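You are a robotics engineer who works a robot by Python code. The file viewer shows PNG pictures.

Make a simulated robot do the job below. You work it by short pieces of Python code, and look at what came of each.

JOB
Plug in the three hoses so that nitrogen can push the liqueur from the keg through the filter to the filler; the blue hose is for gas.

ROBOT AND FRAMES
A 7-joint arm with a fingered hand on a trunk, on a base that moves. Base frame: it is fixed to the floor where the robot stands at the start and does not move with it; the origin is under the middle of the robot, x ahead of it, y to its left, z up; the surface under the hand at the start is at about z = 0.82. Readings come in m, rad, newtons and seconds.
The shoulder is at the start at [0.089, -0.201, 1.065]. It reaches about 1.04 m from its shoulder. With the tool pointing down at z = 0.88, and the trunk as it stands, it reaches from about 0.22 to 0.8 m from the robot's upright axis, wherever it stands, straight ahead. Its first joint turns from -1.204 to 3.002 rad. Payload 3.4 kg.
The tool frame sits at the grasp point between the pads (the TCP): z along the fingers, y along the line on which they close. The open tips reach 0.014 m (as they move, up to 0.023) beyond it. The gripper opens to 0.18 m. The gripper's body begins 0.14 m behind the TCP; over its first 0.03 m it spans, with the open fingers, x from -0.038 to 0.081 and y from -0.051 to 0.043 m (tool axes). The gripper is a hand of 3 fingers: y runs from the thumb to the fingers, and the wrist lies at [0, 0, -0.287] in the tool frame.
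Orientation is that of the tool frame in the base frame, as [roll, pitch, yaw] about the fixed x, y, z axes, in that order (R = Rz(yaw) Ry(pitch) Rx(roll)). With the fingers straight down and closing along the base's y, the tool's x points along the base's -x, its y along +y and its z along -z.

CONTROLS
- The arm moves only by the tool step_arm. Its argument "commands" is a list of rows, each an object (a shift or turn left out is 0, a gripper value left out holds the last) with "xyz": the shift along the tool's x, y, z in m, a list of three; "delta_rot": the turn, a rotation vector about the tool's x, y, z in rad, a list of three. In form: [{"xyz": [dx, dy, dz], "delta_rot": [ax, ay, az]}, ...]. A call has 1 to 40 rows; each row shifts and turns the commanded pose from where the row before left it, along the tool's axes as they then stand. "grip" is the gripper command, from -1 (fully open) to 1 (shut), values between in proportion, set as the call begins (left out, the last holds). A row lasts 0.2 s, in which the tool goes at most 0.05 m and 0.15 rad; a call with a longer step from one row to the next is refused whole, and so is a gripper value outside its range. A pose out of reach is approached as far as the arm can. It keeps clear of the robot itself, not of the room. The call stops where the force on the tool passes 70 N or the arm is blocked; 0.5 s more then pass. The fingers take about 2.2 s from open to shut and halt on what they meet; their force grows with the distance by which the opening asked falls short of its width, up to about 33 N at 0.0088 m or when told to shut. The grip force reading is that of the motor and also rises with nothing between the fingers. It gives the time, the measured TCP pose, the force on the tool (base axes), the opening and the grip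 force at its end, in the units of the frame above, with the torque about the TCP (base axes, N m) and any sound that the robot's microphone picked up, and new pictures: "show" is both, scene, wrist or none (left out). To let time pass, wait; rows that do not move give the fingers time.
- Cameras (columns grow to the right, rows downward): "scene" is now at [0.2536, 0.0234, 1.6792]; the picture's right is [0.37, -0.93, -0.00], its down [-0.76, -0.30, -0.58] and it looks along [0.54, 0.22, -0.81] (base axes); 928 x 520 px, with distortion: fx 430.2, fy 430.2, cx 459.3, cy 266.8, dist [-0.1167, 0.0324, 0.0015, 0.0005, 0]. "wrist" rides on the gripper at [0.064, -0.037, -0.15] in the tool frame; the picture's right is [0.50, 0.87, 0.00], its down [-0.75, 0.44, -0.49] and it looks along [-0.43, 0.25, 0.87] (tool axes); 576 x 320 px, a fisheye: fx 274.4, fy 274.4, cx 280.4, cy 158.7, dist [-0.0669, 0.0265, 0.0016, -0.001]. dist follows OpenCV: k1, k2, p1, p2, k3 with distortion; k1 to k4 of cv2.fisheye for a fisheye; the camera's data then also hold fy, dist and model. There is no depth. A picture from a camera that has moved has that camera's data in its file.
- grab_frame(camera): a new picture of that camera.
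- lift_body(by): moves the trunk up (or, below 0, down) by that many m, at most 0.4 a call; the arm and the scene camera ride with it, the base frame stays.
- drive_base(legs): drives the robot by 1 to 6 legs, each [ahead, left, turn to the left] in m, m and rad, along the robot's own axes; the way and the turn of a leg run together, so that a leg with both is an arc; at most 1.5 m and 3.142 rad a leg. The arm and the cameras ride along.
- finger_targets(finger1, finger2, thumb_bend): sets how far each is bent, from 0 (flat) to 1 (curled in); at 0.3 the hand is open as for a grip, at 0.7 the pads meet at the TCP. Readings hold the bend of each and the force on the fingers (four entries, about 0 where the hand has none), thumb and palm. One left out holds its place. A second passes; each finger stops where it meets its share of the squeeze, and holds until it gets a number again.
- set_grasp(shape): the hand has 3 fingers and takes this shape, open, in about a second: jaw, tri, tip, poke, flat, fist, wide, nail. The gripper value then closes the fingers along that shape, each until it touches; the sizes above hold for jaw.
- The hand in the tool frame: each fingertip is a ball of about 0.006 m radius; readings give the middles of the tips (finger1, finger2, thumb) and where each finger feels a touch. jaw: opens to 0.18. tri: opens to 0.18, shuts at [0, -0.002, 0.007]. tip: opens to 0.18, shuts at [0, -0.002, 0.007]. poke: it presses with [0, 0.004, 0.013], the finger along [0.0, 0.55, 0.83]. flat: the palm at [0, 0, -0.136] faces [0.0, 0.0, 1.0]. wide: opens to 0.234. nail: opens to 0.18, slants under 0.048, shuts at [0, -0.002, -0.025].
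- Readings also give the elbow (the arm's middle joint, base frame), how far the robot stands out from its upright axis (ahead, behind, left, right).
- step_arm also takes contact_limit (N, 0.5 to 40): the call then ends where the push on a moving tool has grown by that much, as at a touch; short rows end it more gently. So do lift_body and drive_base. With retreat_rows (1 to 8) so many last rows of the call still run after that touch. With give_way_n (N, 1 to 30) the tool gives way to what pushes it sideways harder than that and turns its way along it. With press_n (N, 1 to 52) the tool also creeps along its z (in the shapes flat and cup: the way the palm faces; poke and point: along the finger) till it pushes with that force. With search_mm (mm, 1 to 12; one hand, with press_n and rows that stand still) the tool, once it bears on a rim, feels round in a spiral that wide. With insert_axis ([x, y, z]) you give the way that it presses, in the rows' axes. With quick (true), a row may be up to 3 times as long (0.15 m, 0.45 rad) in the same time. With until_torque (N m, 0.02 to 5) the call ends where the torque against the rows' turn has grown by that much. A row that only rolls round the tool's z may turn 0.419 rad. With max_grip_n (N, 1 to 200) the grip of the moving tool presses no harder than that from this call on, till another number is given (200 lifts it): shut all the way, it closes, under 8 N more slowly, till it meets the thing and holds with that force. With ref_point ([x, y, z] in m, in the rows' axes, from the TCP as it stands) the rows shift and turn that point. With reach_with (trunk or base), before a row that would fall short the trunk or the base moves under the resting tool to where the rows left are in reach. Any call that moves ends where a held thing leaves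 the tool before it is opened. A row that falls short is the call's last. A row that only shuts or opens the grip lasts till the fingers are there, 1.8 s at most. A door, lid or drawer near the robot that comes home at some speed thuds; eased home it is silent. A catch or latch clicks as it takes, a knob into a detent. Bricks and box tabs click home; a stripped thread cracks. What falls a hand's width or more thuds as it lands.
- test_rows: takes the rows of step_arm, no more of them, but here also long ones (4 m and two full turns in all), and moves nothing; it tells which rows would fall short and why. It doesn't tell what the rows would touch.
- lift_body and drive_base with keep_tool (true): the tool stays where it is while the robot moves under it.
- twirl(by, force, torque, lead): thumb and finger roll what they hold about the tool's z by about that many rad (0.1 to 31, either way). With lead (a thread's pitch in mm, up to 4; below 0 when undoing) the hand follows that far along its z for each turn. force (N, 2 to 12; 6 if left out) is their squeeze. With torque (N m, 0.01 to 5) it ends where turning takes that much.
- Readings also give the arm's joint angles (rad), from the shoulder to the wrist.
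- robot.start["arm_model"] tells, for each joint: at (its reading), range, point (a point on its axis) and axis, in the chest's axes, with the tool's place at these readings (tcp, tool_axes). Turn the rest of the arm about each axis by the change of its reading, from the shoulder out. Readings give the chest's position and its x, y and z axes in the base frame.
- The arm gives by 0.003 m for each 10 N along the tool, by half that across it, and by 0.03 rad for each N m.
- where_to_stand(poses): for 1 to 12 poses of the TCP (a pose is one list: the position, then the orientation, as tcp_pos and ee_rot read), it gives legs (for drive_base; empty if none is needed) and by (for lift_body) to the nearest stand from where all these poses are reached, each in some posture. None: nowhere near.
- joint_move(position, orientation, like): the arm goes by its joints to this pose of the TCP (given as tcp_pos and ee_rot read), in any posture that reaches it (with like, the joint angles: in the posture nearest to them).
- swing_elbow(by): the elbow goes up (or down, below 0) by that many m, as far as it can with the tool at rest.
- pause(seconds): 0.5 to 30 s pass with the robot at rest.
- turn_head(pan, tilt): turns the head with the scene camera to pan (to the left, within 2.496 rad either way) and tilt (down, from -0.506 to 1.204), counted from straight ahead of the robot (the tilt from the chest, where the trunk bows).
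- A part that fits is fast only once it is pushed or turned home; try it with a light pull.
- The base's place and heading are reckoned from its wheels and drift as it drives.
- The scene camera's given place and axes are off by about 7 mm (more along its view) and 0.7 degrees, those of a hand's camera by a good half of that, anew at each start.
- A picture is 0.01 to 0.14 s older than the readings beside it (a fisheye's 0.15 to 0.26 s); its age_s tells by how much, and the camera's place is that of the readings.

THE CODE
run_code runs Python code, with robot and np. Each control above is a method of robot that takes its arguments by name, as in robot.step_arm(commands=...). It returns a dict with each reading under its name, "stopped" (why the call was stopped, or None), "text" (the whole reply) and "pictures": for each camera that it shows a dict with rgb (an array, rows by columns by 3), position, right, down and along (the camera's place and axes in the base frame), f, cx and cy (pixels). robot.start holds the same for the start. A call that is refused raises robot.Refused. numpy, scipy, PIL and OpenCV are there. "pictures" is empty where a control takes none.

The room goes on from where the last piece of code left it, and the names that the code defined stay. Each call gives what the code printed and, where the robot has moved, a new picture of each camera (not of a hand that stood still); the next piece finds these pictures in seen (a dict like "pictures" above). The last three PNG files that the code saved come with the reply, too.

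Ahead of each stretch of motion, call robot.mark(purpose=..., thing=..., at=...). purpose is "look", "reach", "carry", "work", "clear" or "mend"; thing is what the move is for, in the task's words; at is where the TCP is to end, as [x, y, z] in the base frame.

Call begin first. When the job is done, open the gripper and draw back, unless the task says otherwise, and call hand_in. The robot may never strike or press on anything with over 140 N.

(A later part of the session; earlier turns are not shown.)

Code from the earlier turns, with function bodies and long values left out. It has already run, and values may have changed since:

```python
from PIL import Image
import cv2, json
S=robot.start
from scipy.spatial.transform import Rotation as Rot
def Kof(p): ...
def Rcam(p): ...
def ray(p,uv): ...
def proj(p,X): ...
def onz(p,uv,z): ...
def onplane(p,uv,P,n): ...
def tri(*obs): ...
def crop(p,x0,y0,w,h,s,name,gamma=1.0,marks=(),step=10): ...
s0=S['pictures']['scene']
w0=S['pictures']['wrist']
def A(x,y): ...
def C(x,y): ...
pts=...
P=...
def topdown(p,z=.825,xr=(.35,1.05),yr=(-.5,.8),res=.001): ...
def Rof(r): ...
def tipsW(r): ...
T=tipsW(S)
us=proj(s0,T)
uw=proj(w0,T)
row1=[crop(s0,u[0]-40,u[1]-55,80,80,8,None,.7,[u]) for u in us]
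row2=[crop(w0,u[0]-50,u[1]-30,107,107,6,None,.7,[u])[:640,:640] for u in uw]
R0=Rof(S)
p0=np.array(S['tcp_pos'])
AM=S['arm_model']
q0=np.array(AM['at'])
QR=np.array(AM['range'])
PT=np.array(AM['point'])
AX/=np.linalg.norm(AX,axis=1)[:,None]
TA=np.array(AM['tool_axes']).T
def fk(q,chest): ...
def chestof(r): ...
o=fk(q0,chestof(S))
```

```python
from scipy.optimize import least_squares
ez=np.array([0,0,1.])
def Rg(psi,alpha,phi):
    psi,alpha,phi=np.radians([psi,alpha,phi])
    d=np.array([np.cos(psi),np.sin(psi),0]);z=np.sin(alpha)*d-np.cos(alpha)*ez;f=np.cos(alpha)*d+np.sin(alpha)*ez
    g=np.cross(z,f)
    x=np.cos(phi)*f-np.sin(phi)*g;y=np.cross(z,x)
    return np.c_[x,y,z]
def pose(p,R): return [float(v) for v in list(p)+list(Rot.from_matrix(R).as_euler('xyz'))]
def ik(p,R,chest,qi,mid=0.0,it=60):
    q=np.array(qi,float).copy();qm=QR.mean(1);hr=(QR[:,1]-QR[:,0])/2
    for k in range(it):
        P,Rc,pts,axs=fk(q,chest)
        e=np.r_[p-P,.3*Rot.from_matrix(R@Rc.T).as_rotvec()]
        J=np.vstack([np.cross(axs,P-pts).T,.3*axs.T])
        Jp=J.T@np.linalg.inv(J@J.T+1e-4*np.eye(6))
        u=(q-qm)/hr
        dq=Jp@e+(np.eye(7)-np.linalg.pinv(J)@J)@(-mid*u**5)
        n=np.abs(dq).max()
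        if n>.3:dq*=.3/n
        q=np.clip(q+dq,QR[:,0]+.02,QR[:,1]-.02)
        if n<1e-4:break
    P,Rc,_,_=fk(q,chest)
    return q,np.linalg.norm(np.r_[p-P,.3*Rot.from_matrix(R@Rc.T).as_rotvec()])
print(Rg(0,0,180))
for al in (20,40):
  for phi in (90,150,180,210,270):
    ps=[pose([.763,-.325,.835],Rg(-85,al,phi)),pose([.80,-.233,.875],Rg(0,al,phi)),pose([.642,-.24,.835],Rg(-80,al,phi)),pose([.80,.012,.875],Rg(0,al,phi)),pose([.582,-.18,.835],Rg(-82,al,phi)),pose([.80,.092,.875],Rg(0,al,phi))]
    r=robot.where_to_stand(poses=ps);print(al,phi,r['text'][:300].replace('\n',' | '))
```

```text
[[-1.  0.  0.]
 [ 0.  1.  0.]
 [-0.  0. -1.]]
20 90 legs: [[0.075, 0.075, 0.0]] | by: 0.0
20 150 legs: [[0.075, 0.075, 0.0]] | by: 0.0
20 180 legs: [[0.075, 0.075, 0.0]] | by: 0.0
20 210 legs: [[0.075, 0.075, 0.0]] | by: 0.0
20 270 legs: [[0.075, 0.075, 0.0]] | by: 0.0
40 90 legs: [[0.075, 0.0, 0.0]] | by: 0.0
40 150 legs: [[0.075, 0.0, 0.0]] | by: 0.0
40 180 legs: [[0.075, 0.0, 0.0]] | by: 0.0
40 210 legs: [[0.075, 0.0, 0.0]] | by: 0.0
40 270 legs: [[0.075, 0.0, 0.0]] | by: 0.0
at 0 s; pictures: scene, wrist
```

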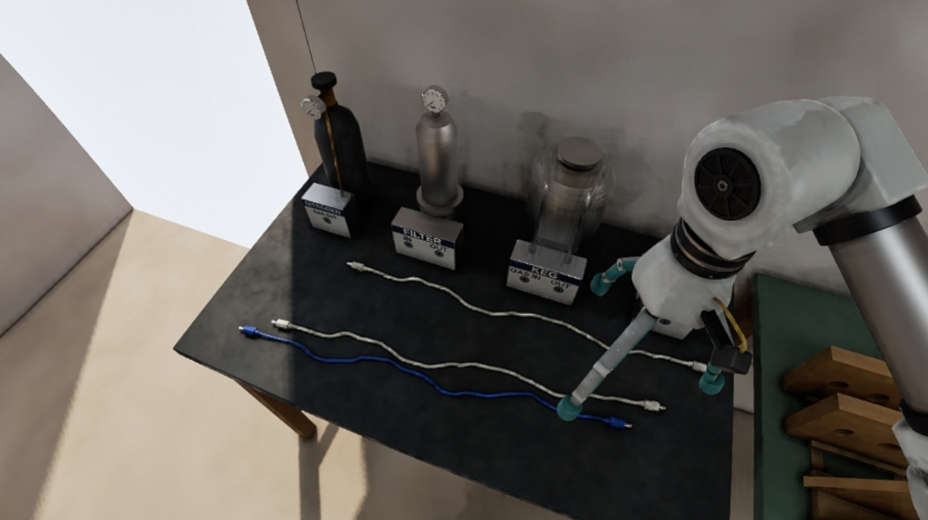

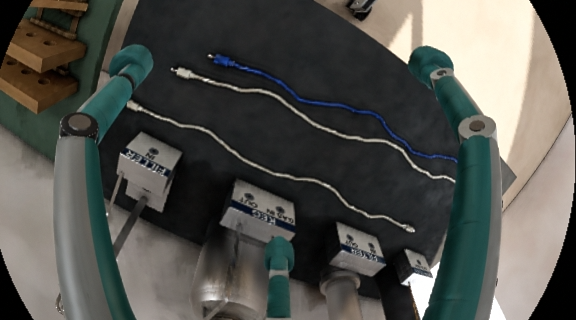

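```python
ch0=chestof(S)
def chest_at(dx,dy,th=0,dz=0):
    Rz=Rot.from_euler('z',th).as_matrix();return (Rz@ch0[0]+np.array([dx,dy,dz]),Rz@ch0[1])
def follow(q,p,R,chest,n=12,mid=.03):
    P,Rc,_,_=fk(q,chest);rv=Rot.from_matrix(R@Rc.T).as_rotvec();em=0
    for s in np.linspace(0,1,n+1)[1:]:
        q,e=ik(P+(p-P)*s,Rot.from_rotvec(rv*s).as_matrix()@Rc,chest,q,mid,it=15);em=max(em,e)
    return q,e
ch=chest_at(.08,0)
print(QR.T)
for al in (20,40):
  for n,p,psi in [('w1R',[.763,-.325,.835],-85),('Fill',[.80,-.233,.875],0),('w2R',[.642,-.24,.835],-80),('Kout',[.80,.012,.875],0),('Kin',[.80,.092,.875],0),('Fout',[.80,.307,.875],0),('w1L',[.727,.49,.835],93)]:
    q,e=follow(q0,np.array(p),Rg(0,al,180),ch)
    q,e=follow(q,np.array(p),Rg(psi,al,180+(psi)),ch)
    print(al,n,q,round(e,4),'q7 for phi180:',round(q[6]-np.radians(psi),2), 'elbow',fk(q,ch)[2][3])
```

```text
[[-1.1519 -0.4014 -2.5656  0.0349 -2.8623 -2.0071 -3.002 ]
 [ 2.9671  2.5656  2.5656  2.5133  2.8623  2.0071  3.002 ]]
20 w1R [ 0.7242 -0.1077 -0.055   2.4933 -2.8423  1.9871  2.982 ] 0.6938 q7 for phi180: 4.47 elbow [ 0.3768 -0.1585  0.7421]
20 Fill [ 1.991   0.8598 -1.607   1.5005 -1.6656  1.406   2.2212] 0.0 q7 for phi180: 2.22 elbow [ 0.4387 -0.4723  1.1143]
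20 w2R [ 0.5942 -0.2536 -0.1978  2.4933 -2.8423  1.9871  2.982 ] 0.684 q7 for phi180: 4.38 elbow [ 0.3287 -0.099   0.7283]
20 Kout [ 2.0499  0.3432 -1.6964  1.3361 -1.6282  1.3932  2.5747] 0.0 q7 for phi180: 2.57 elbow [ 0.5307 -0.3011  1.1513]
20 Kin [ 2.0559  0.148  -1.7142  1.1815 -1.5999  1.3893  2.6137] 0.0 q7 for phi180: 2.61 elbow [ 0.5421 -0.227   1.1559]
20 Fout [ 1.9707 -0.3814 -1.5762  0.3022 -1.6997  1.4463  2.4047] 0.1176 q7 for phi180: 2.4 elbow [ 0.5083 -0.0286  1.1215]
20 w1L [ 2.0319 -0.3814 -2.5456  0.1289 -0.2031  1.2334  2.982 ] 0.6939 q7 for phi180: 1.36 elbow [ 0.5152 -0.0417  1.1177]
40 w1R [ 0.5519  0.0344 -0.1857  2.4933 -2.8423  1.9871  2.982 ] 0.6921 q7 for phi180: 4.47 elbow [ 0.3187 -0.2089  0.7086]
40 Fill [ 1.7955  1.0226 -1.3938  1.854  -2.0493  1.2661  2.4437] 0.0 q7 for phi180: 2.44 elbow [ 0.3955 -0.5136  1.0679]
40 w2R [ 0.3738 -0.093  -0.3221  2.4933 -2.8423  1.9871  2.982 ] 0.6909 q7 for phi180: 4.38 elbow [ 0.2519 -0.1557  0.6899]
40 Kout [ 1.807   0.4344 -1.3918  1.7051 -2.2055  1.5215  2.7994] 0.0 q7 for phi180: 2.8 elbow [ 0.5302 -0.3349  1.0711]
40 Kin [ 1.8366  0.2332 -1.4276  1.5582 -2.2143  1.5346  2.8598] 0.0 q7 for phi180: 2.86 elbow [ 0.5493 -0.2596  1.0814]
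40 Fout [ 1.9558 -0.3639 -1.5875  0.8536 -2.0785  1.3795  2.8422] 0.0 q7 for phi180: 2.84 elbow [ 0.5121 -0.0347  1.1165]
40 w1L [ 1.7564 -0.3814  0.2461  0.0686 -2.8423  1.2791  2.982 ] 0.6386 q7 for phi180: 1.36 elbow [ 0.529  -0.0656  1.0784]
at 0 s; pictures: none, as the robot has not moved
```

```python
def rows_between(poses,dl=.045,da=.14):
    rows=[]
    for (pa,Ra),(pb,Rb) in zip(poses[:-1],poses[1:]):
        rv=Rot.from_matrix(Ra.T@Rb).as_rotvec();n=max(1,int(np.ceil(max(np.linalg.norm(pb-pa)/dl,np.linalg.norm(rv)/da)-1e-9)))
        for i in range(n):
            Rc=Ra@Rot.from_rotvec(rv*i/n).as_matrix()
            rows.append({'xyz':[float(v) for v in Rc.T@(pb-pa)/n],'delta_rot':[float(v) for v in rv/n]})
    return rows
PL={'w1R':([.763,-.325,.838],-85),'w2R':([.642,-.24,.838],-80),'bR':([.582,-.18,.838],-82),'w1L':([.727,.49,.838],94),'w2L':([.521,.571,.838],99),'bL':([.478,.633,.838],98)}
SO={'Fill':[.797,-.233,.878],'Kout':[.793,.012,.878],'Kin':[.791,.092,.878],'Fout':[.786,.307,.878],'Fin':[.785,.387,.878],'N2':[.782,.612,.878]}
pairs=[('w1R','Fill'),('w2R','Kout'),('bR','Kin'),('w1L','Fout'),('w2L','Fin'),('bL','N2')]
for bx,by in [(.10,.15),(.10,.3)]:
  ch=chest_at(bx,by);print('base',bx,by)
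  for a,b in pairs:
    p,psi=PL[a]
    q,e=follow(q0,np.array(SO[b]),Rg(0,28,180),ch);print(b,q,round(e,4))
    q,e=follow(q,np.array(p),Rg(psi,28,180-psi),ch);print('   ',a,q,round(e,4),'q7:',round(q[6]-np.radians(psi),2))
```

```text
base 0.1 0.15
Fill [ 2.0492  1.2124 -1.6832  1.6102 -1.674   1.2358  1.9908] 0.0
    w1R [ 2.0307  0.9545 -1.7765  1.3461 -1.9108  1.7159  1.9119] 0.0 q7: 3.4
Kout [ 2.1257  0.7593 -1.7676  1.7313 -1.7456  1.2857  2.5798] 0.0
    w2R [ 2.1309  1.0838 -1.8417  1.8865 -1.8297  1.8167  2.3049] 0.0 q7: 3.7
Kin [ 2.1509  0.566  -1.7984  1.6767 -1.7269  1.2845  2.7177] 0.0
    bR [ 2.1926  1.013  -1.9077  2.0711 -1.7113  1.8466  2.5566] 0.0 q7: 3.99
Fout [ 2.1949  0.0158 -1.8721  1.2961 -1.5839  1.2537  2.8677] 0.0
    w1L [ 1.8073 -0.1698 -1.5545  0.8016 -1.2617  1.2072  2.4855] 0.0 q7: 0.84
Fin [ 2.1767 -0.197  -1.8801  1.0495 -1.5264  1.2665  2.8279] 0.0
    w2L [ 1.9814 -0.2712 -1.7289  1.241  -1.2003  0.9632  2.982 ] 0.0058 q7: 1.25
N2 [ 2.0033 -0.3814 -1.7563  0.1385 -1.6241  1.3877  2.5757] 0.3874
    bL [ 2.1113 -0.3814 -1.855   1.1349 -0.9971  0.8503  2.982 ] 0.0569 q7: 1.27
base 0.1 0.3
Fill [ 2.0057  1.327  -1.6502  1.3281 -1.5518  1.2078  1.571 ] 0.0
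    w1R [ 1.9792  1.0776 -1.6934  1.104  -1.9991  1.5997  1.5701] 0.0 q7: 3.05
Kout [ 2.0796  1.076  -1.7123  1.7181 -1.7246  1.2629  2.2439] 0.0
    w2R [ 2.0105  1.3523 -1.6633  1.7507 -1.992   1.7647  1.8976] 0.0 q7: 3.29
Kin [ 2.1052  0.9209 -1.7408  1.7531 -1.7458  1.2806  2.4382] 0.0
    bR [ 2.0615  1.3853 -1.7059  1.9973 -1.9303  1.8666  2.0952] 0.0 q7: 3.53
Fout [ 2.173   0.4045 -1.8237  1.6094 -1.6966  1.2775  2.8081] 0.0
    w1L [ 1.8098  0.2334 -1.5614  1.2297 -1.2606  1.1981  2.5106] 0.0 q7: 0.87
Fin [ 2.1919  0.1982 -1.8532  1.4672 -1.6406  1.2613  2.8645] 0.0
    w2L [ 2.1648  0.0887 -1.9169  1.7092 -1.081   0.7589  2.982 ] 0.0002 q7: 1.25
N2 [ 2.121  -0.3814 -1.8552  0.7343 -1.5167  1.3115  2.7366] 0.0273
    bL [ 2.3669 -0.1392 -2.0673  1.6858 -0.7984  0.5451  2.9428] 0.0 q7: 1.23
at 0 s; pictures: none, as the robot has not moved
```

```python
for bx,by in [(.10,.15),(.10,.3)]:
  off=np.array([bx,by,0]);print('base',bx,by)
  for a,b in pairs:
    p,psi=PL[a]
    ps=[(p0,R0),(np.array(p)-off+[0,0,.08],Rg(psi,28,180)),(np.array(p)-off,Rg(psi,28,180)),(np.array(p)-off+[0,0,.05],Rg(psi,28,180)),(np.array(SO[b])-off-[.05,0,0],Rg(0,28,180)),(np.array(SO[b])-off,Rg(0,28,180))]
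    rows=rows_between(ps,.1,.3)
    r=robot.test_rows(commands=rows);print(a,b,len(rows),r['text'][:500].replace('\n',' | '))
```

```text
base 0.1 0.15
w1R Fill 14 would fall short: row 5, 6, 7, 8, 9, 10 (row 5: joint 3, 7 at its end (1 is at the shoulder); short by 0.064 m and 0.192 rad; another posture of the arm reaches the last pose; with reach_with the robot looks for a place from which the rows are in reach) | fingertips at the last pose, as now bent (base frame): [[0.626, -0.336, 0.835], [0.773, -0.336, 0.914], [0.7, -0.48, 0.875]]
w2R Kout 13 would fall short: row 3, 4, 5, 6, 7, 8, 9, 10, 11 (row 3: joint 1, 7 at its end (1 is at the shoulder); short by 0.011 m and 0.035 rad; another posture of the arm reaches the last pose; with reach_with the robot looks for a place from which the rows are in reach) | fingertips at the last pose, as now bent (base frame): [[0.622, -0.091, 0.835], [0.768, -0.091, 0.913], [0.695, -0.235, 0.874]]
bR Kin 13 would fall short: row 3, 4, 5, 6, 7, 8, 9, 10, 11 (row 3: joint 1, 7 at its end (1 is at the shoulder); short by 0.043 m and 0.175 rad; another posture of the arm reaches the last pose; with reach_with the robot looks for a place from which the rows are in reach) | fingertips at the last pose, as now bent (base frame): [[0.62, -0.011, 0.834], [0.767, -0.01, 0.913], [0.693, -0.155, 0.874]]
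w1L Fout 15 every row is in reach | fingertips at the last pose, as now bent (base frame): [[0.615, 0.204, 0.834], [0.761, 0.204, 0.912], [0.688, 0.06, 0.873]]
w2L Fin 15 every row is in reach | fingertips at the last pose, as now bent (base frame): [[0.614, 0.284, 0.834], [0.76, 0.284, 0.912], [0.687, 0.14, 0.873]]
bL N2 16 would fall short: row 7, 8, 9, 10, 11, 12, 13, 14, 15, 16 (row 7: joint 2 at its end (1 is at the shoulder); short by 0.015 m and 0.035 rad; no clear posture reaches the last pose from here; it does with the base 0.141 m ahead and 0.141 to the left; with reach_with the robot looks for a place from which the rows are in reach) | fingertips at the last pose, as now bent (base frame): [[0.611, 0.509, 0.833], [0.757, 0.509, 0.911], [0.684, 0.365, 0.873]]
base 0.1 0.3
w1R Fill 15 every row is in reach | fingertips at the last pose, as now bent (base frame): [[0.626, -0.486, 0.836], [0.773, -0.486, 0.914], [0.7, -0.63, 0.875]]
w2R Kout 14 would fall short: row 5, 6, 7, 8, 9, 10 (row 5: joint 1, 7 at its end (1 is at the shoulder); short by 0.074 m and 0.192 rad; another posture of the arm reaches the last pose; with reach_with the robot looks for a place from which the rows are in reach) | fingertips at the last pose, as now bent (base frame): [[0.622, -0.241, 0.835], [0.768, -0.241, 0.913], [0.695, -0.385, 0.874]]
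bR Kin 13 would fall short: row 3, 4, 5, 6, 7, 8, 9, 10 (row 3: joint 1, 7 at its end (1 is at the shoulder); short by 0.018 m and 0.07 rad; another posture of the arm reaches the last pose; with reach_with the robot looks for a place from which the rows are in reach) | fingertips at the last pose, as now bent (base frame): [[0.62, -0.161, 0.835], [0.767, -0.161, 0.913], [0.693, -0.305, 0.874]]
w1L Fout 15 every row is in reach | fingertips at the last pose, as now bent (base frame): [[0.615, 0.054, 0.834], [0.761, 0.054, 0.913], [0.688, -0.09, 0.874]]
w2L Fin 15 every row is in reach | fingertips at the last pose, as now bent (base frame): [[0.614, 0.134, 0.834], [0.761, 0.134, 0.913], [0.687, -0.01, 0.874]]
bL N2 15 every row is in reach | fingertips at the last pose, as now bent (base frame): [[0.611, 0.359, 0.834], [0.757, 0.36, 0.912], [0.684, 0.215, 0.873]]
at 0 s; pictures: scene, wrist
```

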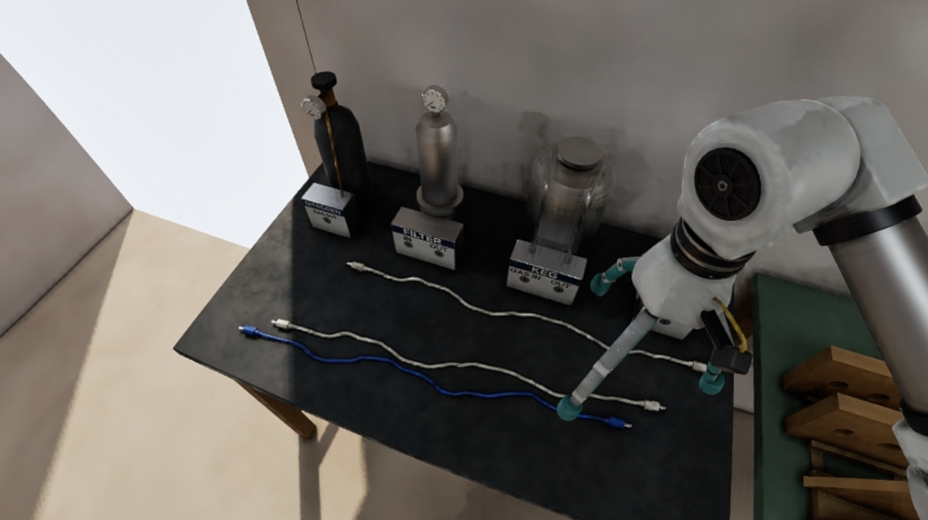

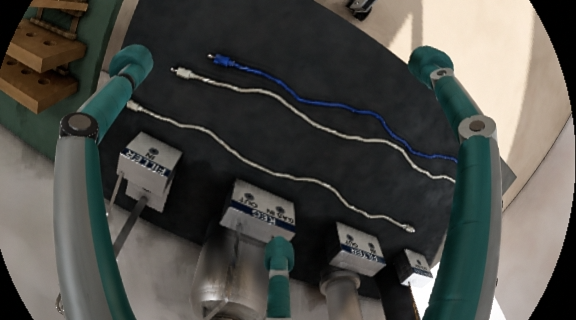

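```python
import re
def testall(bx,by,th=0,al=28,phi=180,ex=0):
  off=np.array([bx,by,0]);Rz=Rot.from_euler('z',-th).as_matrix();out=[]
  for a,b in pairs:
    p,psi=PL[a];p=np.array(p);s=np.array(SO[b]);psi=psi+np.sign(psi)*ex
    ps=[(p+[0,0,.08],Rg(psi,al,phi)),(p,Rg(psi,al,phi)),(p+[0,0,.05],Rg(psi,al,phi)),(s-[.05,0,0],Rg(0,al,phi)),(s+[.01,0,0],Rg(0,al,phi))]
    ps=[(p0,R0)]+[(Rz@(P-off),Rz@R) for P,R in ps]
    r=robot.test_rows(commands=rows_between(ps,.1,.3));t=r['text']
    m=re.search(r'row ([\d, ]+) \(row \d+: (.*?) at its end.*?short by ([\d.]+) m and ([\d.]+)',t)
    out.append(a+':'+('ok' if 'every row' in t else (str(m.groups()) if m else t[:120])))
  print(bx,by,th,al,phi,' | '.join(out))
for bx,by,th in [(.1,.36,0),(.1,.42,0),(.1,.48,0),(.05,.42,0),(.1,.36,-.3),(.1,.42,-.3)]: testall(bx,by,th)
testall(.1,.3,0,28,240)
```

```text
0.1 0.36 0 28 180 w1R:ok | w2R:ok | bR:('4, 5, 6, 7, 8, 9, 10', 'joint 1, 7', '0.024', '0.07') | w1L:ok | w2L:ok | bL:ok
0.1 0.42 0 28 180 w1R:ok | w2R:ok | bR:('6, 7, 8', 'joint 6, 7', '0.098', '0.262') | w1L:ok | w2L:ok | bL:ok
0.1 0.48 0 28 180 w1R:ok | w2R:ok | bR:ok | w1L:ok | w2L:ok | bL:ok
0.05 0.42 0 28 180 w1R:ok | w2R:ok | bR:ok | w1L:ok | w2L:ok | bL:ok
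0.1 0.36 -0.3 28 180 w1R:ok | w2R:('5, 6, 7, 8', 'joint 3, 7', '0.047', '0.122') | bR:('4, 5, 6, 7, 8, 9', 'joint 3, 7', '0.021', '0.07') | w1L:ok | w2L:ok | bL:('14, 15, 16', 'joint 2', '0.006', '0.035')
0.1 0.42 -0.3 28 180 w1R:ok | w2R:ok | bR:('5, 6, 7, 8', 'joint 3, 7', '0.082', '0.227') | w1L:ok | w2L:ok | bL:('16', 'joint 2', '0.03', '0.0')
0.1 0.3 0 28 240 w1R:ok | w2R:ok | bR:ok | w1L:ok | w2L:ok | bL:ok
at 0 s; pictures: scene, wrist
```

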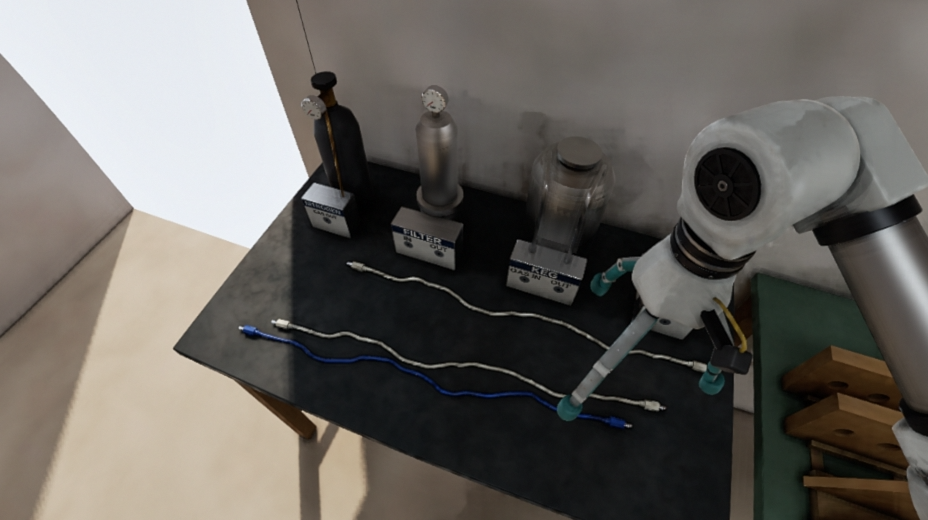

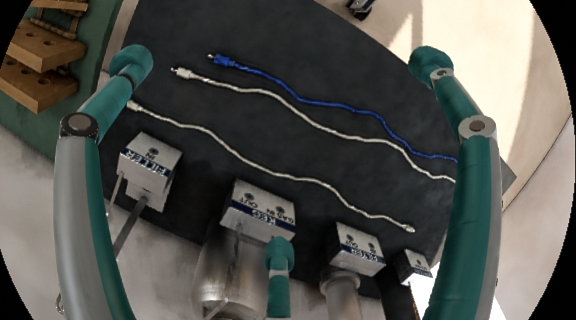

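```python
for bx,by in [(.07,.44),(.07,.46),(.05,.45)]: testall(bx,by,0,28,180,4)
robot.mark(purpose='look',thing='floor on the way to the stand',at=list(p0))
r=robot.turn_head(pan=1.3,tilt=1.2);print(r['text'])
s1=r['pictures']['scene']
im=s1['rgb'].copy()
for X in [(.33,.22,0),(.33,.70,0),(-.2,.70,0),(-.2,.22,0)]:
    u=proj(s1,X);cv2.circle(im,(int(u[0]),int(u[1])),5,(255,0,0),2)
Image.fromarray(im).save('a.png')
```

```text
0.07 0.44 0 28 180 w1R:ok | w2R:ok | bR:('7', 'joint 6, 7', '0.064', '0.175') | w1L:ok | w2L:ok | bL:ok
0.07 0.46 0 28 180 w1R:('8, 9, 10', 'joint 4', '0.021', '0.035') | w2R:ok | bR:ok | w1L:ok | w2L:ok | bL:ok
0.05 0.45 0 28 180 w1R:('8, 9, 10', 'joint 4', '0.035', '0.07') | w2R:ok | bR:ok | w1L:ok | w2L:ok | bL:ok
t: 1.6
tcp_pos: [0.5176, -0.083, 1.2144]
ee_rot: [3.139, -0.002, 3.141]
force: [0.0, 0.1, -0.2]
torque: [-0.01, -0.02, 0.02]
finger_gap: 0.1799
gripper_force: 0.0
shape: jaw
bend: [0.3, 0.3, 0.3]
finger forces: [0.1, 0.1, 0.0, 0.0, 0.0, 0.0]
fingertips: [[0.0833, 0.0476, 0.0066], [-0.0839, 0.0475, 0.0064], [-0.0002, -0.0964, 0.0067]]
joint angles: [2.669, 0.44, -1.784, 1.187, -0.89, 2.009, 2.388]
elbow: [0.3276, -0.3369, 1.3356]
trunk travel left (down, up): [-0.175, 0.367]
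robot x, y, heading: [-0.0003, 0.0014, 0.002]
stands out: [0.623, 0.255, 0.236, 0.421]
chest position: [0.073, -0.0042, 1.0678]
chest axes: [[0.9722, 0.0008, -0.2342], [0.0, 1.0, 0.0033], [0.2342, -0.0032, 0.9722]]
head pan, tilt: [1.3, 1.199]
at 2 s; pictures: scene, wrist, a.png
```

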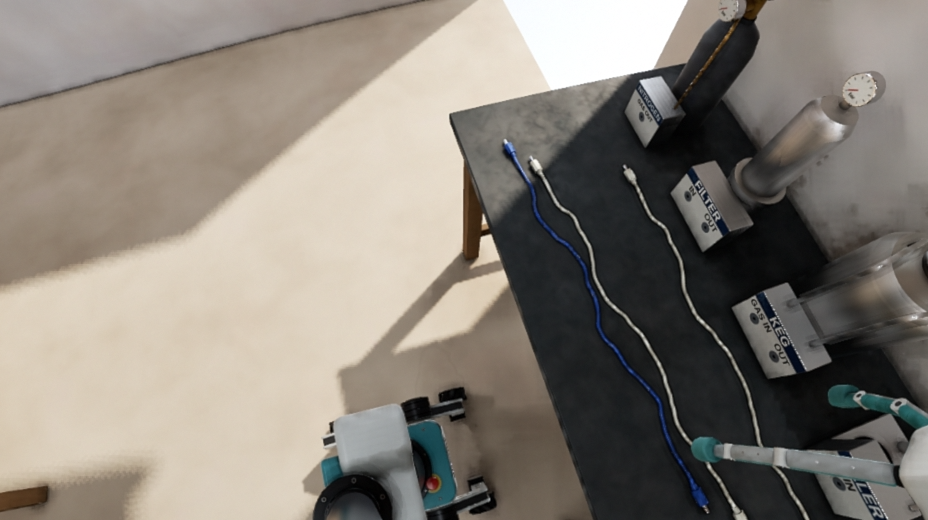

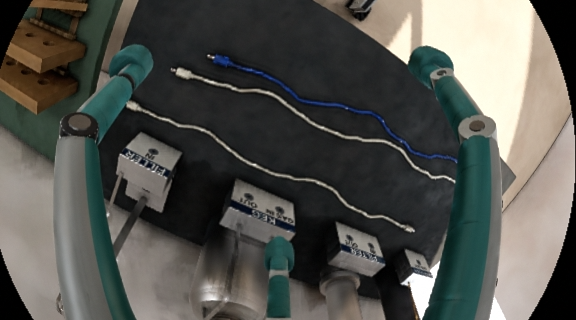

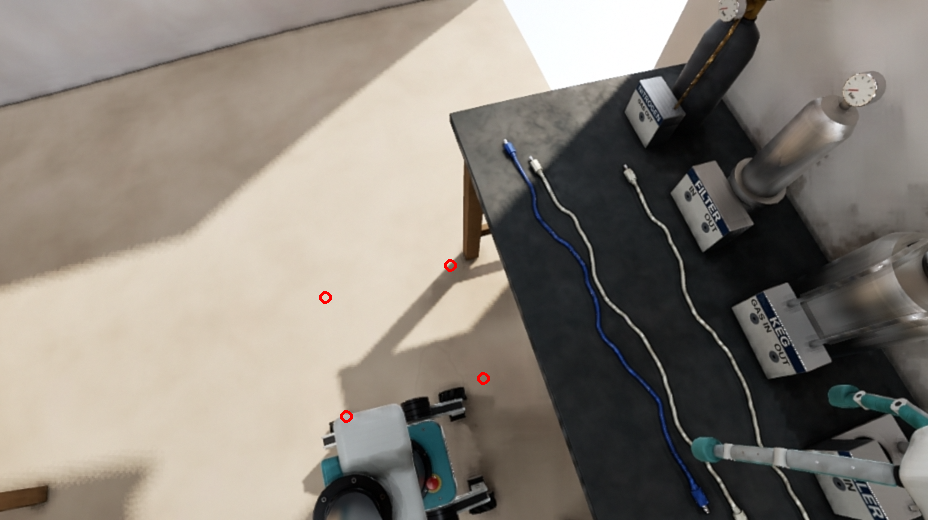

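```python
print({k:v for k,v in s1.items() if k!='rgb'})
testall(.09,.40,0,28,180,3)
LOG=[]
def brief(r,extra=()):
    ks=['stopped','t','tcp_pos','ee_rot','force','torque','finger_gap','gripper_force','bend','finger forces','fingertips','joint angles']+list(extra)
    print({k:r.get(k) for k in ks})
    known=set(S.keys())
    for k in r:
        if k not in known: print('  +',k,r[k])
    global last;last=r;LOG.append(r)
robot.mark(purpose='reach',thing='right plug of the rear white hose',at=[.607,.317,1.214])
r=robot.turn_head(pan=-.45,tilt=.85)
r=robot.drive_base(legs=[[.09,.40,0]]);print(r['text']);last=r
s2=r['pictures']['scene']
```

```text
{'position': array([0.1972, 0.0514, 1.6622]), 'right': array([ 0.9637, -0.2668, -0.0049]), 'down': array([-0.2501, -0.8966, -0.3655]), 'along': array([ 0.0931,  0.3535, -0.9308]), 'f': 430.2, 'cx': 459.3, 'cy': 266.8, 'fy': 430.2, 'dist': array([-0.1167,  0.0324,  0.0015,  0.0005,  0.    ]), 'model': 'radial', 'age_s': 0.108}
0.09 0.4 0 28 180 w1R:ok | w2R:ok | bR:('5, 6, 7, 8, 9, 10', 'joint 1, 7', '0.096', '0.262') | w1L:ok | w2L:ok | bL:ok
t: 6.9
tcp_pos: [0.6109, 0.3171, 1.2143]
ee_rot: [3.139, -0.002, -3.14]
force: [-1.0, 0.3, 0.3]
torque: [-0.01, -0.01, -0.02]
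finger_gap: 0.1799
gripper_force: 0.0
shape: jaw
bend: [0.3, 0.3, 0.3]
finger forces: [0.1, 0.0, 0.0, 0.0, 0.0, 0.0]
fingertips: [[0.0833, 0.0476, 0.0066], [-0.0839, 0.0475, 0.0064], [-0.0002, -0.0964, 0.0067]]
joint angles: [2.669, 0.44, -1.784, 1.185, -0.89, 2.011, 2.386]
elbow: [0.4186, 0.0645, 1.3384]
trunk travel left (down, up): [-0.175, 0.367]
robot x, y, heading: [0.0924, 0.398, 0.001]
stands out: [0.624, 0.277, 0.257, 0.421]
chest position: [0.1652, 0.3965, 1.0677]
chest axes: [[0.9722, 0.0027, -0.2343], [-0.002, 1.0, 0.0032], [0.2343, -0.0027, 0.9722]]
head pan, tilt: [-0.45, 0.85]
at 7 s; pictures: scene, wrist
```

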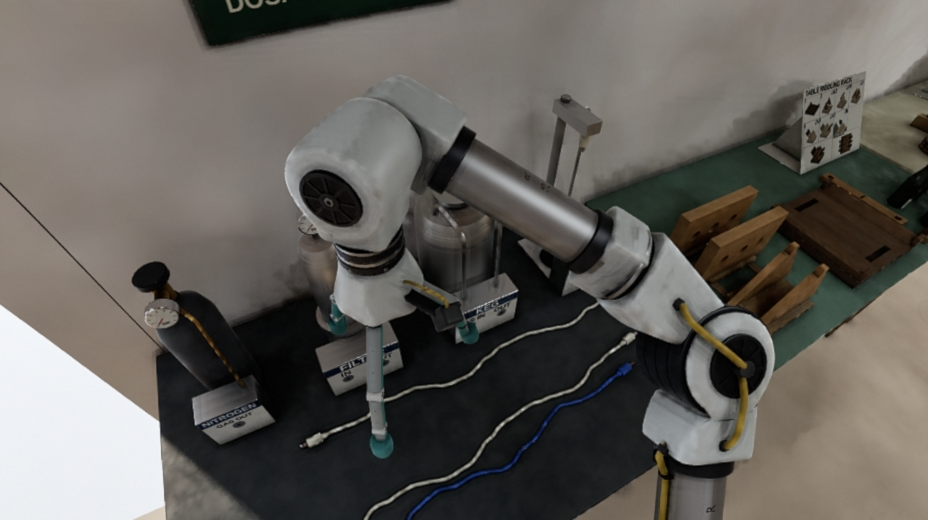

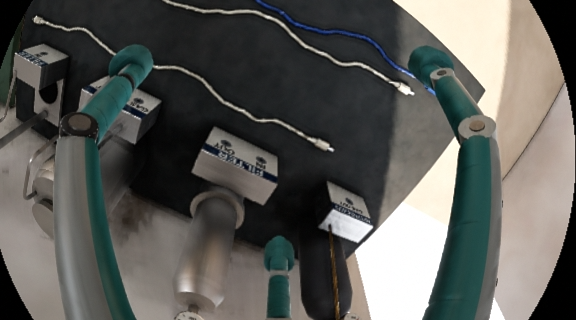

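```python
from scipy.interpolate import PchipInterpolator, CubicSpline
from scipy.spatial.transform import Slerp
VIEWS=[]
def keep(tag,r=None,pics=None):
    r=r or last
    pics=pics or {c:robot.grab_frame(camera=c)['pictures'][c] for c in('scene','wrist')}
    v={'tag':tag,'p':np.array(r['tcp_pos']),'R':Rof(r),'r':r,**pics};VIEWS.append(v);return v
def cur(): return np.array(last['tcp_pos']),Rof(last)
def path_rows(wps,start=None,dl=.042,da=.13,minn=2,ramp=2.0,blend=.35):
    # smooth path through waypoints (corners rounded), eased at both ends
    ps=[start or cur()]+[(np.array(p,float),R) for p,R in wps]
    cost=[max(np.linalg.norm(b[0]-a[0])/dl,Rot.from_matrix(a[1].T@b[1]).magnitude()/da,1e-3) for a,b in zip(ps[:-1],ps[1:])]
    s=np.r_[0,np.cumsum(cost)];L=s[-1]
    P=np.array([p for p,_ in ps]);sl=Slerp(s,Rot.from_matrix([R for _,R in ps]))
    def lin(u): return np.array([np.interp(u,s,P[:,i]) for i in range(3)]),sl(np.clip(u,0,L))
    def at(u):
        for k in range(1,len(s)-1):
            w=blend*min(cost[k-1],cost[k])
            if abs(u-s[k])<w:
                t=(u-s[k]+w)/(2*w);a,b,c=lin(s[k]-w),lin(s[k]),lin(s[k]+w)
                p=(1-t)**2*a[0]+2*t*(1-t)*b[0]+t*t*c[0]
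                r1=Slerp([0,1],Rot.concatenate([a[1],b[1]]))(t);r2=Slerp([0,1],Rot.concatenate([b[1],c[1]]))(t)
                return p,Slerp([0,1],Rot.concatenate([r1,r2]))(t).as_matrix()
        p,r=lin(u);return p,r.as_matrix()
    n=max(minn,int(np.ceil(L)))
    while True:
        i=np.arange(n)+.5;v=np.minimum(1,np.minimum(i+.5,n-i+.2)/(ramp+1))
        if v.sum()/v.max()>=L: break
        n+=1
    us=np.r_[0,np.cumsum(v)/v.sum()*L];Q=[at(u) for u in us]
    return [{'xyz':[float(x) for x in a[1].T@(b[0]-a[0])],'delta_rot':[float(x) for x in Rot.from_matrix(a[1].T@b[1]).as_rotvec()]} for a,b in zip(Q[:-1],Q[1:])]
def go(wps,test=True,pk={},**kw):
    rows=path_rows(wps,**pk)
    if test:
        t=robot.test_rows(commands=rows)['text']
        if 'every row' not in t: print('NOT RUN',t);return None
    r=robot.step_arm(commands=rows,**kw);brief(r)
    print('err mm',(np.array(r['tcp_pos'])-wps[-1][0])*1000,'deg',np.degrees(Rot.from_matrix(Rof(r)@wps[-1][1].T).as_rotvec()))
    return r
VIEWS.append({'tag':'start','p':p0,'R':R0,'r':S,'scene':s0,'wrist':w0})
v=keep('stand1',last,dict(seen))
AL=28
robot.mark(purpose='reach',thing='right plug of the rear white hose',at=[.755,-.325,.84])
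r=go([([.742,-.305,.915],Rg(-85,AL,180))],grip=.16)
if r: r=robot.finger_targets(finger1=.7,finger2=.7);brief(r)
```

```text
{'stopped': None, 't': 11.5, 'tcp_pos': [0.7417, -0.3058, 0.9149], 'ee_rot': [3.141, 0.486, 1.66], 'force': [0.1, 0.0, -0.3], 'torque': [0.0, -0.06, -0.03], 'finger_gap': 0.0757, 'gripper_force': 0.2, 'bend': [0.53, 0.53, 0.53], 'finger forces': [0.0, 0.0, 0.0, 0.0, 0.1, 0.1], 'fingertips': [[0.0383, 0.0216, 0.007], [-0.0382, 0.0218, 0.0073], [-0.0003, -0.0441, 0.0068]], 'joint angles': [2.349, 1.061, -2.115, 0.922, -1.805, 1.531, 2.841]}
  + joints allow a turn about the tool's z of [0.175, -5.76]
err mm [-0.3 -0.8 -0.1] deg [ 0.1563 -0.0163  0.1269]
{'stopped': None, 't': 13.2, 'tcp_pos': [0.7407, -0.3047, 0.9173], 'ee_rot': [-3.142, 0.487, 1.658], 'force': [0.4, 0.2, 0.7], 'torque': [0.0, -0.02, -0.02], 'finger_gap': 0.0327, 'gripper_force': 0.3, 'bend': [0.7, 0.7, 0.53], 'finger forces': [0.0, 0.0, 0.0, 0.0, 0.0, 0.0], 'fingertips': [[0.0058, 0.0025, 0.007], [-0.0065, 0.0032, 0.0077], [-0.0003, -0.0441, 0.0068]], 'joint angles': [2.356, 1.065, -2.115, 0.932, -1.806, 1.539, 2.848]}
  + mean force [-0.12, 0.03, -0.13]
at 13 s; pictures: scene, wrist
```

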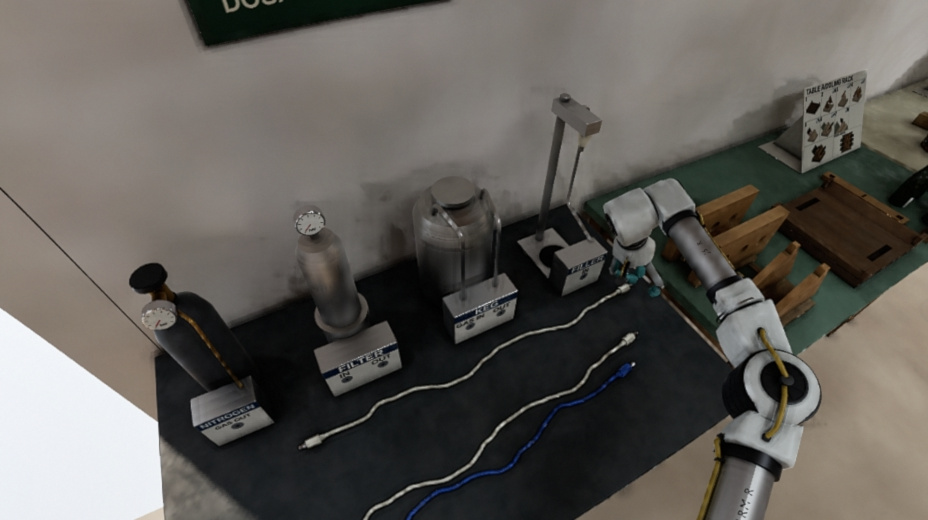

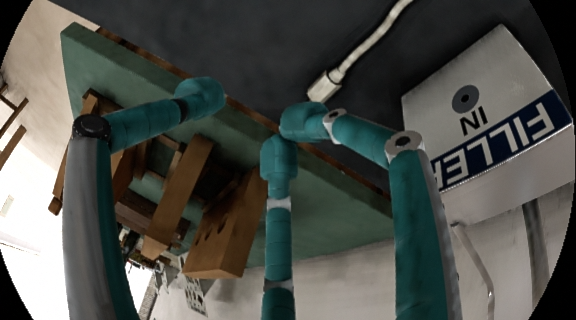

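```python
v=keep('hover1',last,dict(seen));w=v['wrist']
print({k:x for k,x in w.items() if k!='rgb'})
T=tipsW(last);uw=proj(w,T);print(uw)
crop(w,165,40,200,150,8,'a.png',.75,uw)
crop(w,390,10,186,200,6,'b.png',.8)
crop(v['scene'],540,220,140,100,10,'c.png',.7)
```

```text
{'position': array([ 0.6933, -0.1803,  1.0201]), 'right': array([ 0.8248,  0.5148, -0.2335]), 'down': array([ 0.4708, -0.3971,  0.7878]), 'along': array([ 0.3128, -0.7598, -0.5699]), 'f': 274.4, 'cx': 280.4, 'cy': 158.7, 'fy': 274.4, 'dist': array([-0.0669,  0.0265,  0.0016, -0.001 ]), 'model': 'fisheye', 'age_s': 0.219}
[[286.9539 133.2876]
 [278.2399 148.2917]
 [216.6729 107.5269]]
at 13 s; pictures: a.png, b.png, c.png
```

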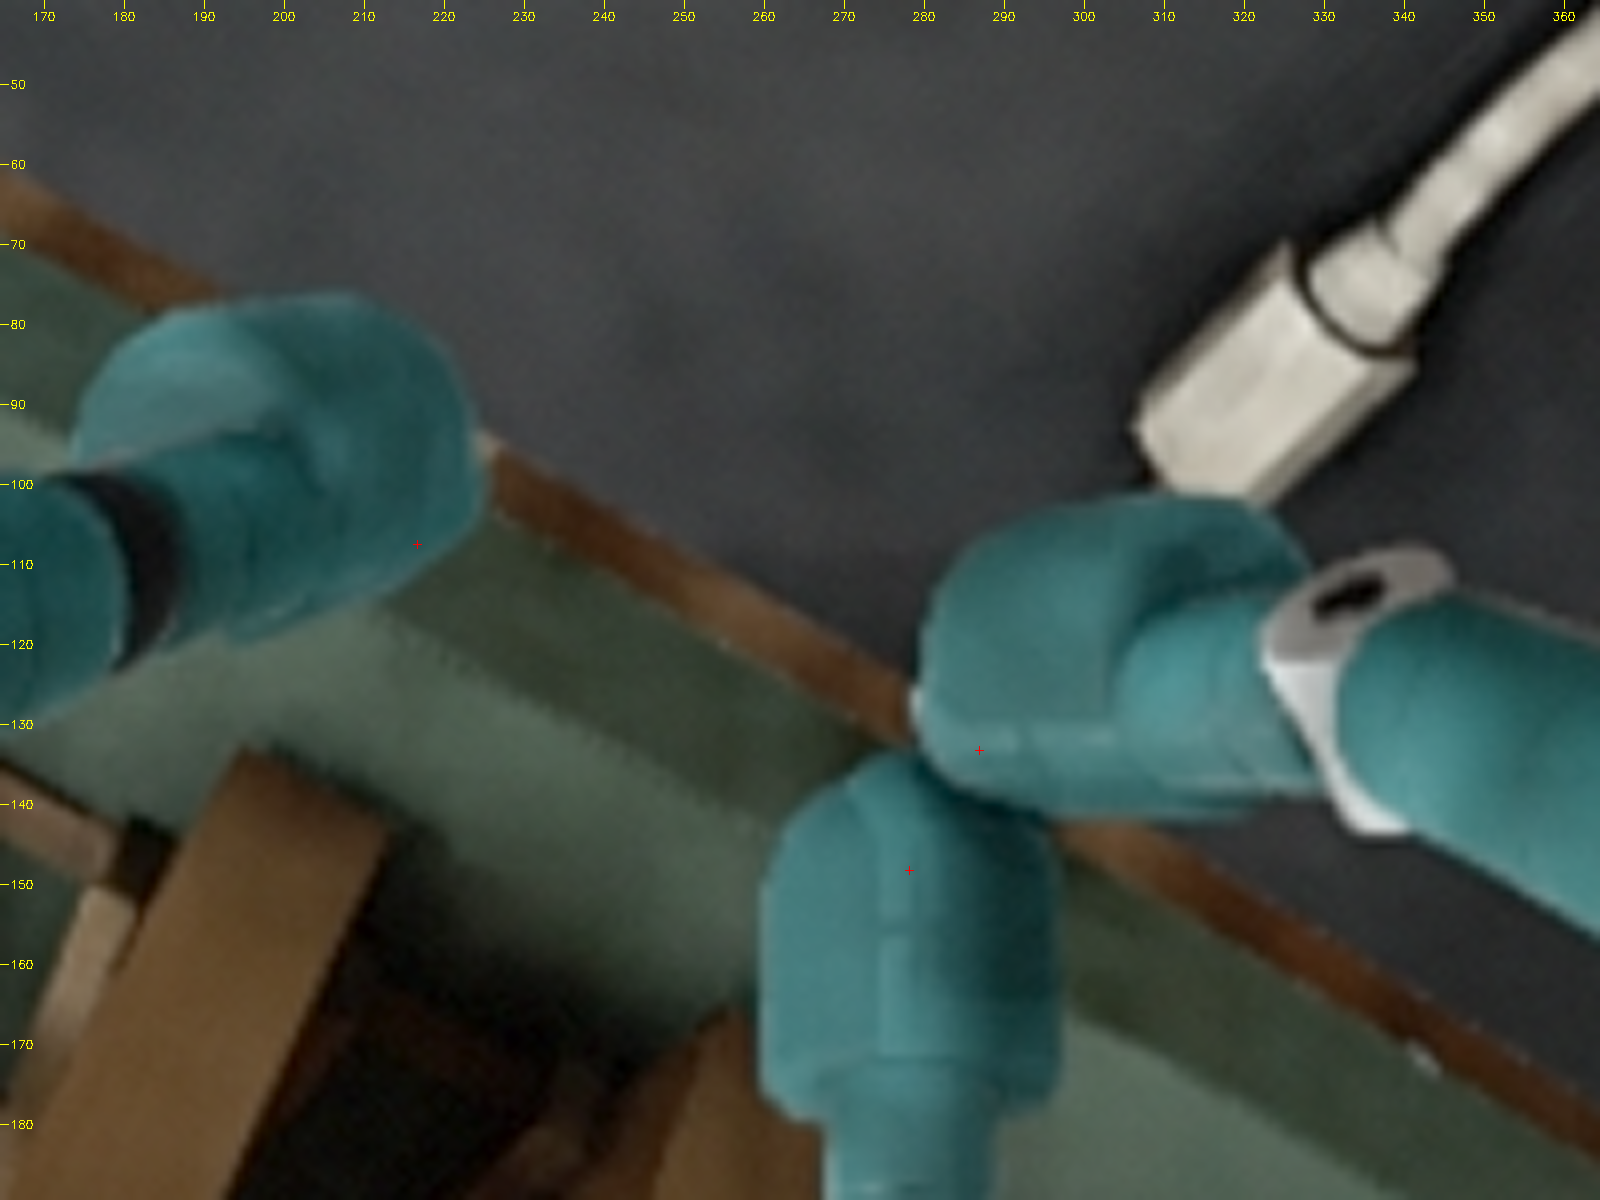

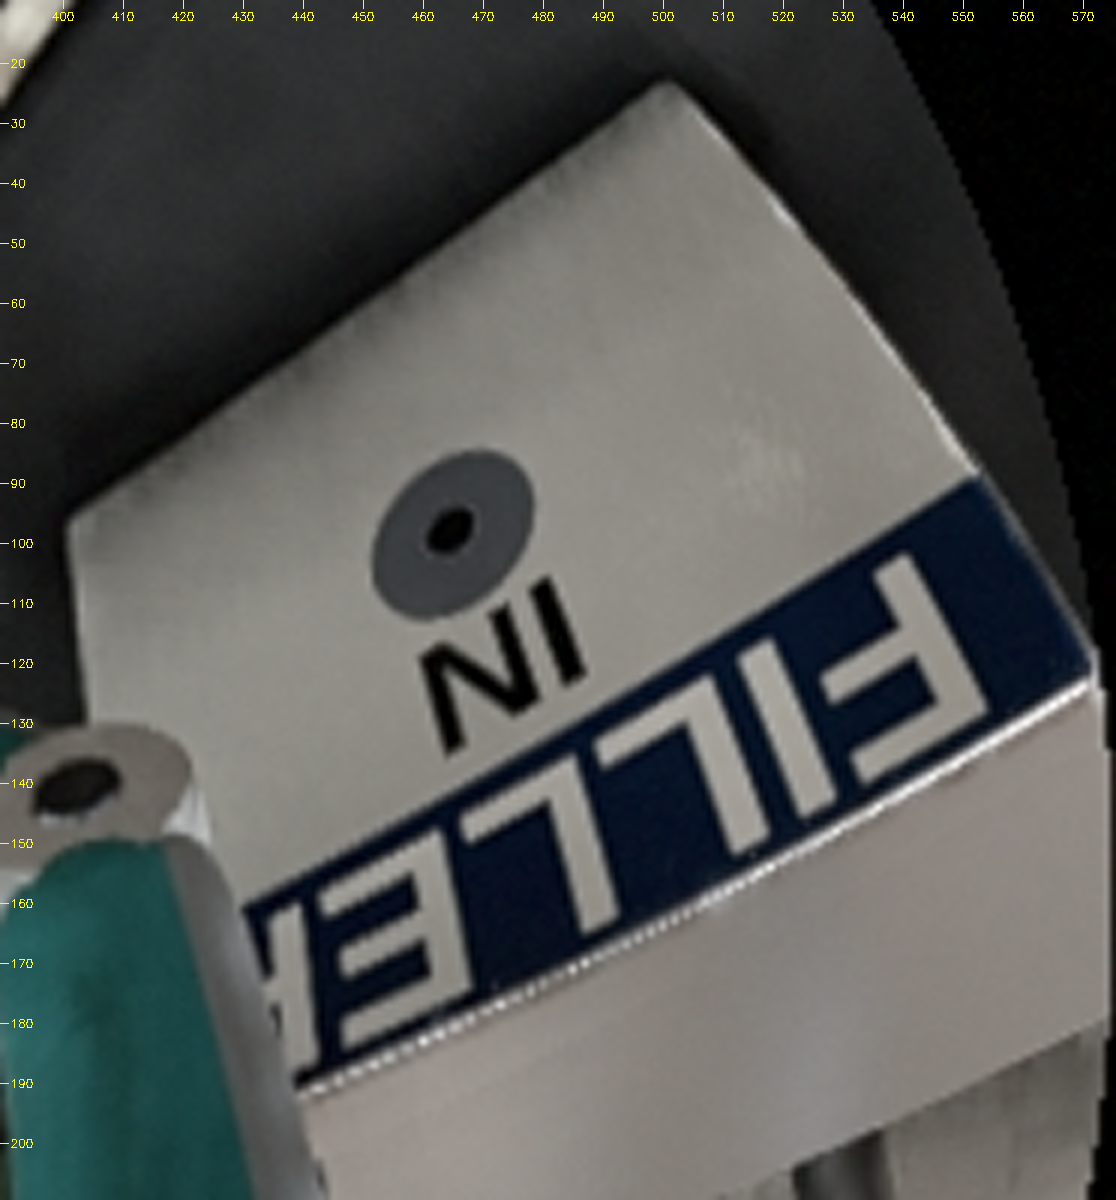

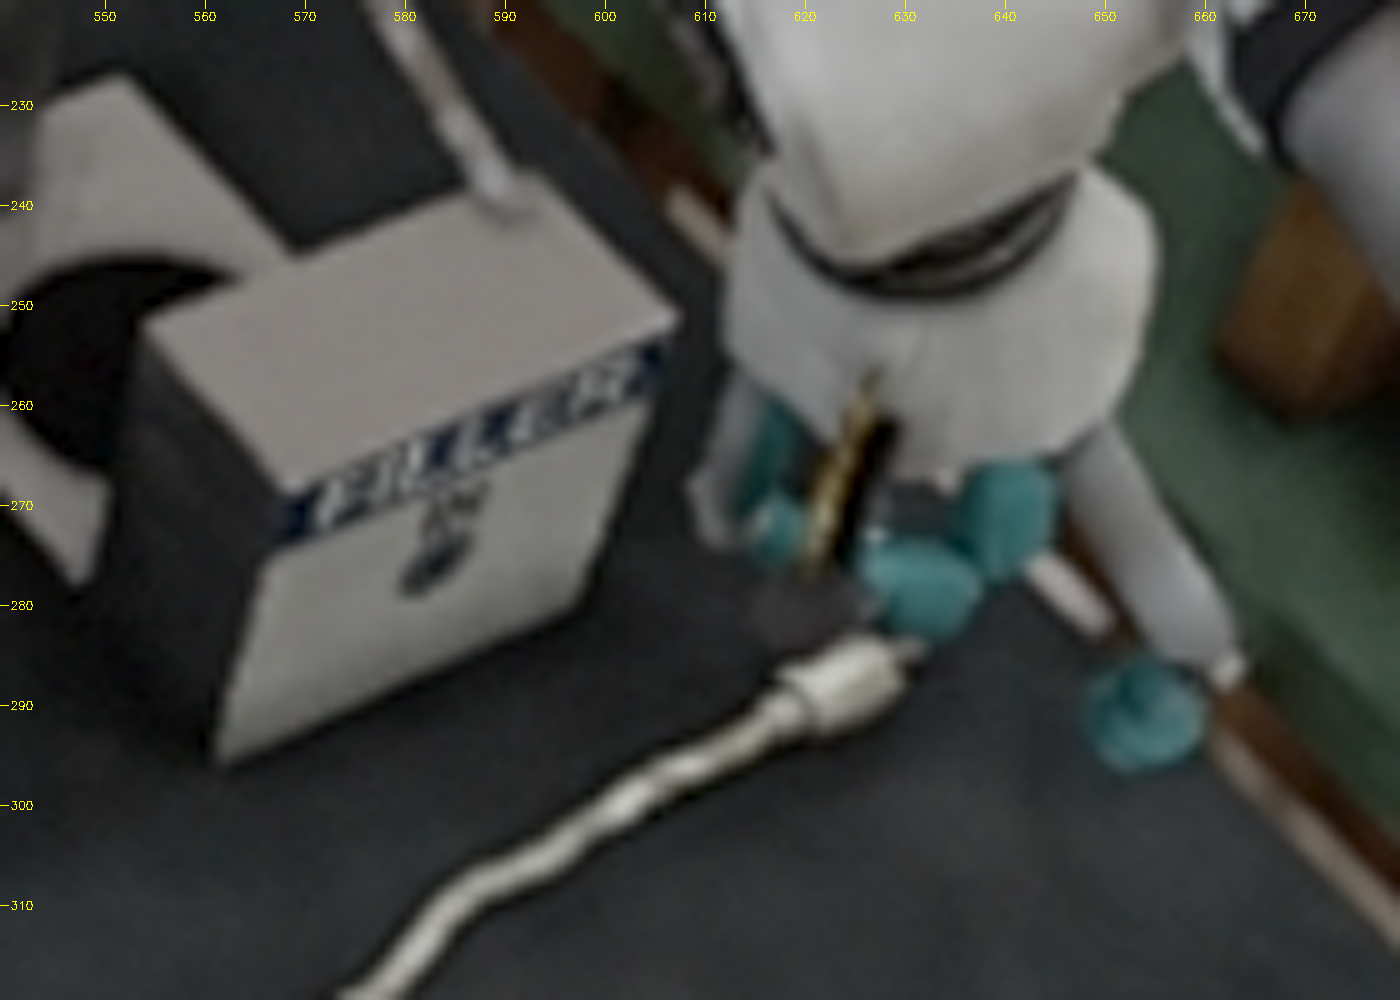

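```python
from scipy.ndimage import gaussian_filter, map_coordinates
from scipy.special import erf
VIEWS.insert(1,{'tag':'look','p':p0,'R':R0,'r':S,'scene':s1})
SK={'Fill':np.array([.822,-.235,.872]),'Kout':np.array([.819,.010,.872]),'Kin':np.array([.817,.09,.872]),'Fout':np.array([.813,.305,.872]),'Fin':np.array([.812,.385,.872]),'N2':np.array([.808,.615,.872])}
TH=0.017
def face(p,c,half=.03,res=.00025,th=None):
    th=TH if th is None else th
    a=np.arange(-half,half+1e-9,res);ey=np.array([-np.sin(th),np.cos(th),0])
    U,V=np.meshgrid(a,a);X=c-U[...,None]*ey-V[...,None]*ez
    uv=proj(p,X.reshape(-1,3)).reshape(len(a),len(a),2).astype(np.float32)
    return cv2.remap(p['rgb'],uv[...,0],uv[...,1],cv2.INTER_CUBIC),U,V,ey
rows=[]
for v in VIEWS:
    for c in('scene','wrist'):
        if c in v:
            r_=[face(v[c],SK[k],.035,.00035)[0].copy() for k in SK]
            r_=np.hstack(r_);cv2.putText(r_,v['tag']+' '+c,(3,14),0,.5,(255,255,0));rows.append(r_)
Image.fromarray(np.vstack(rows)).save('a.png')
```

```text
at 13 s; pictures: a.png
```

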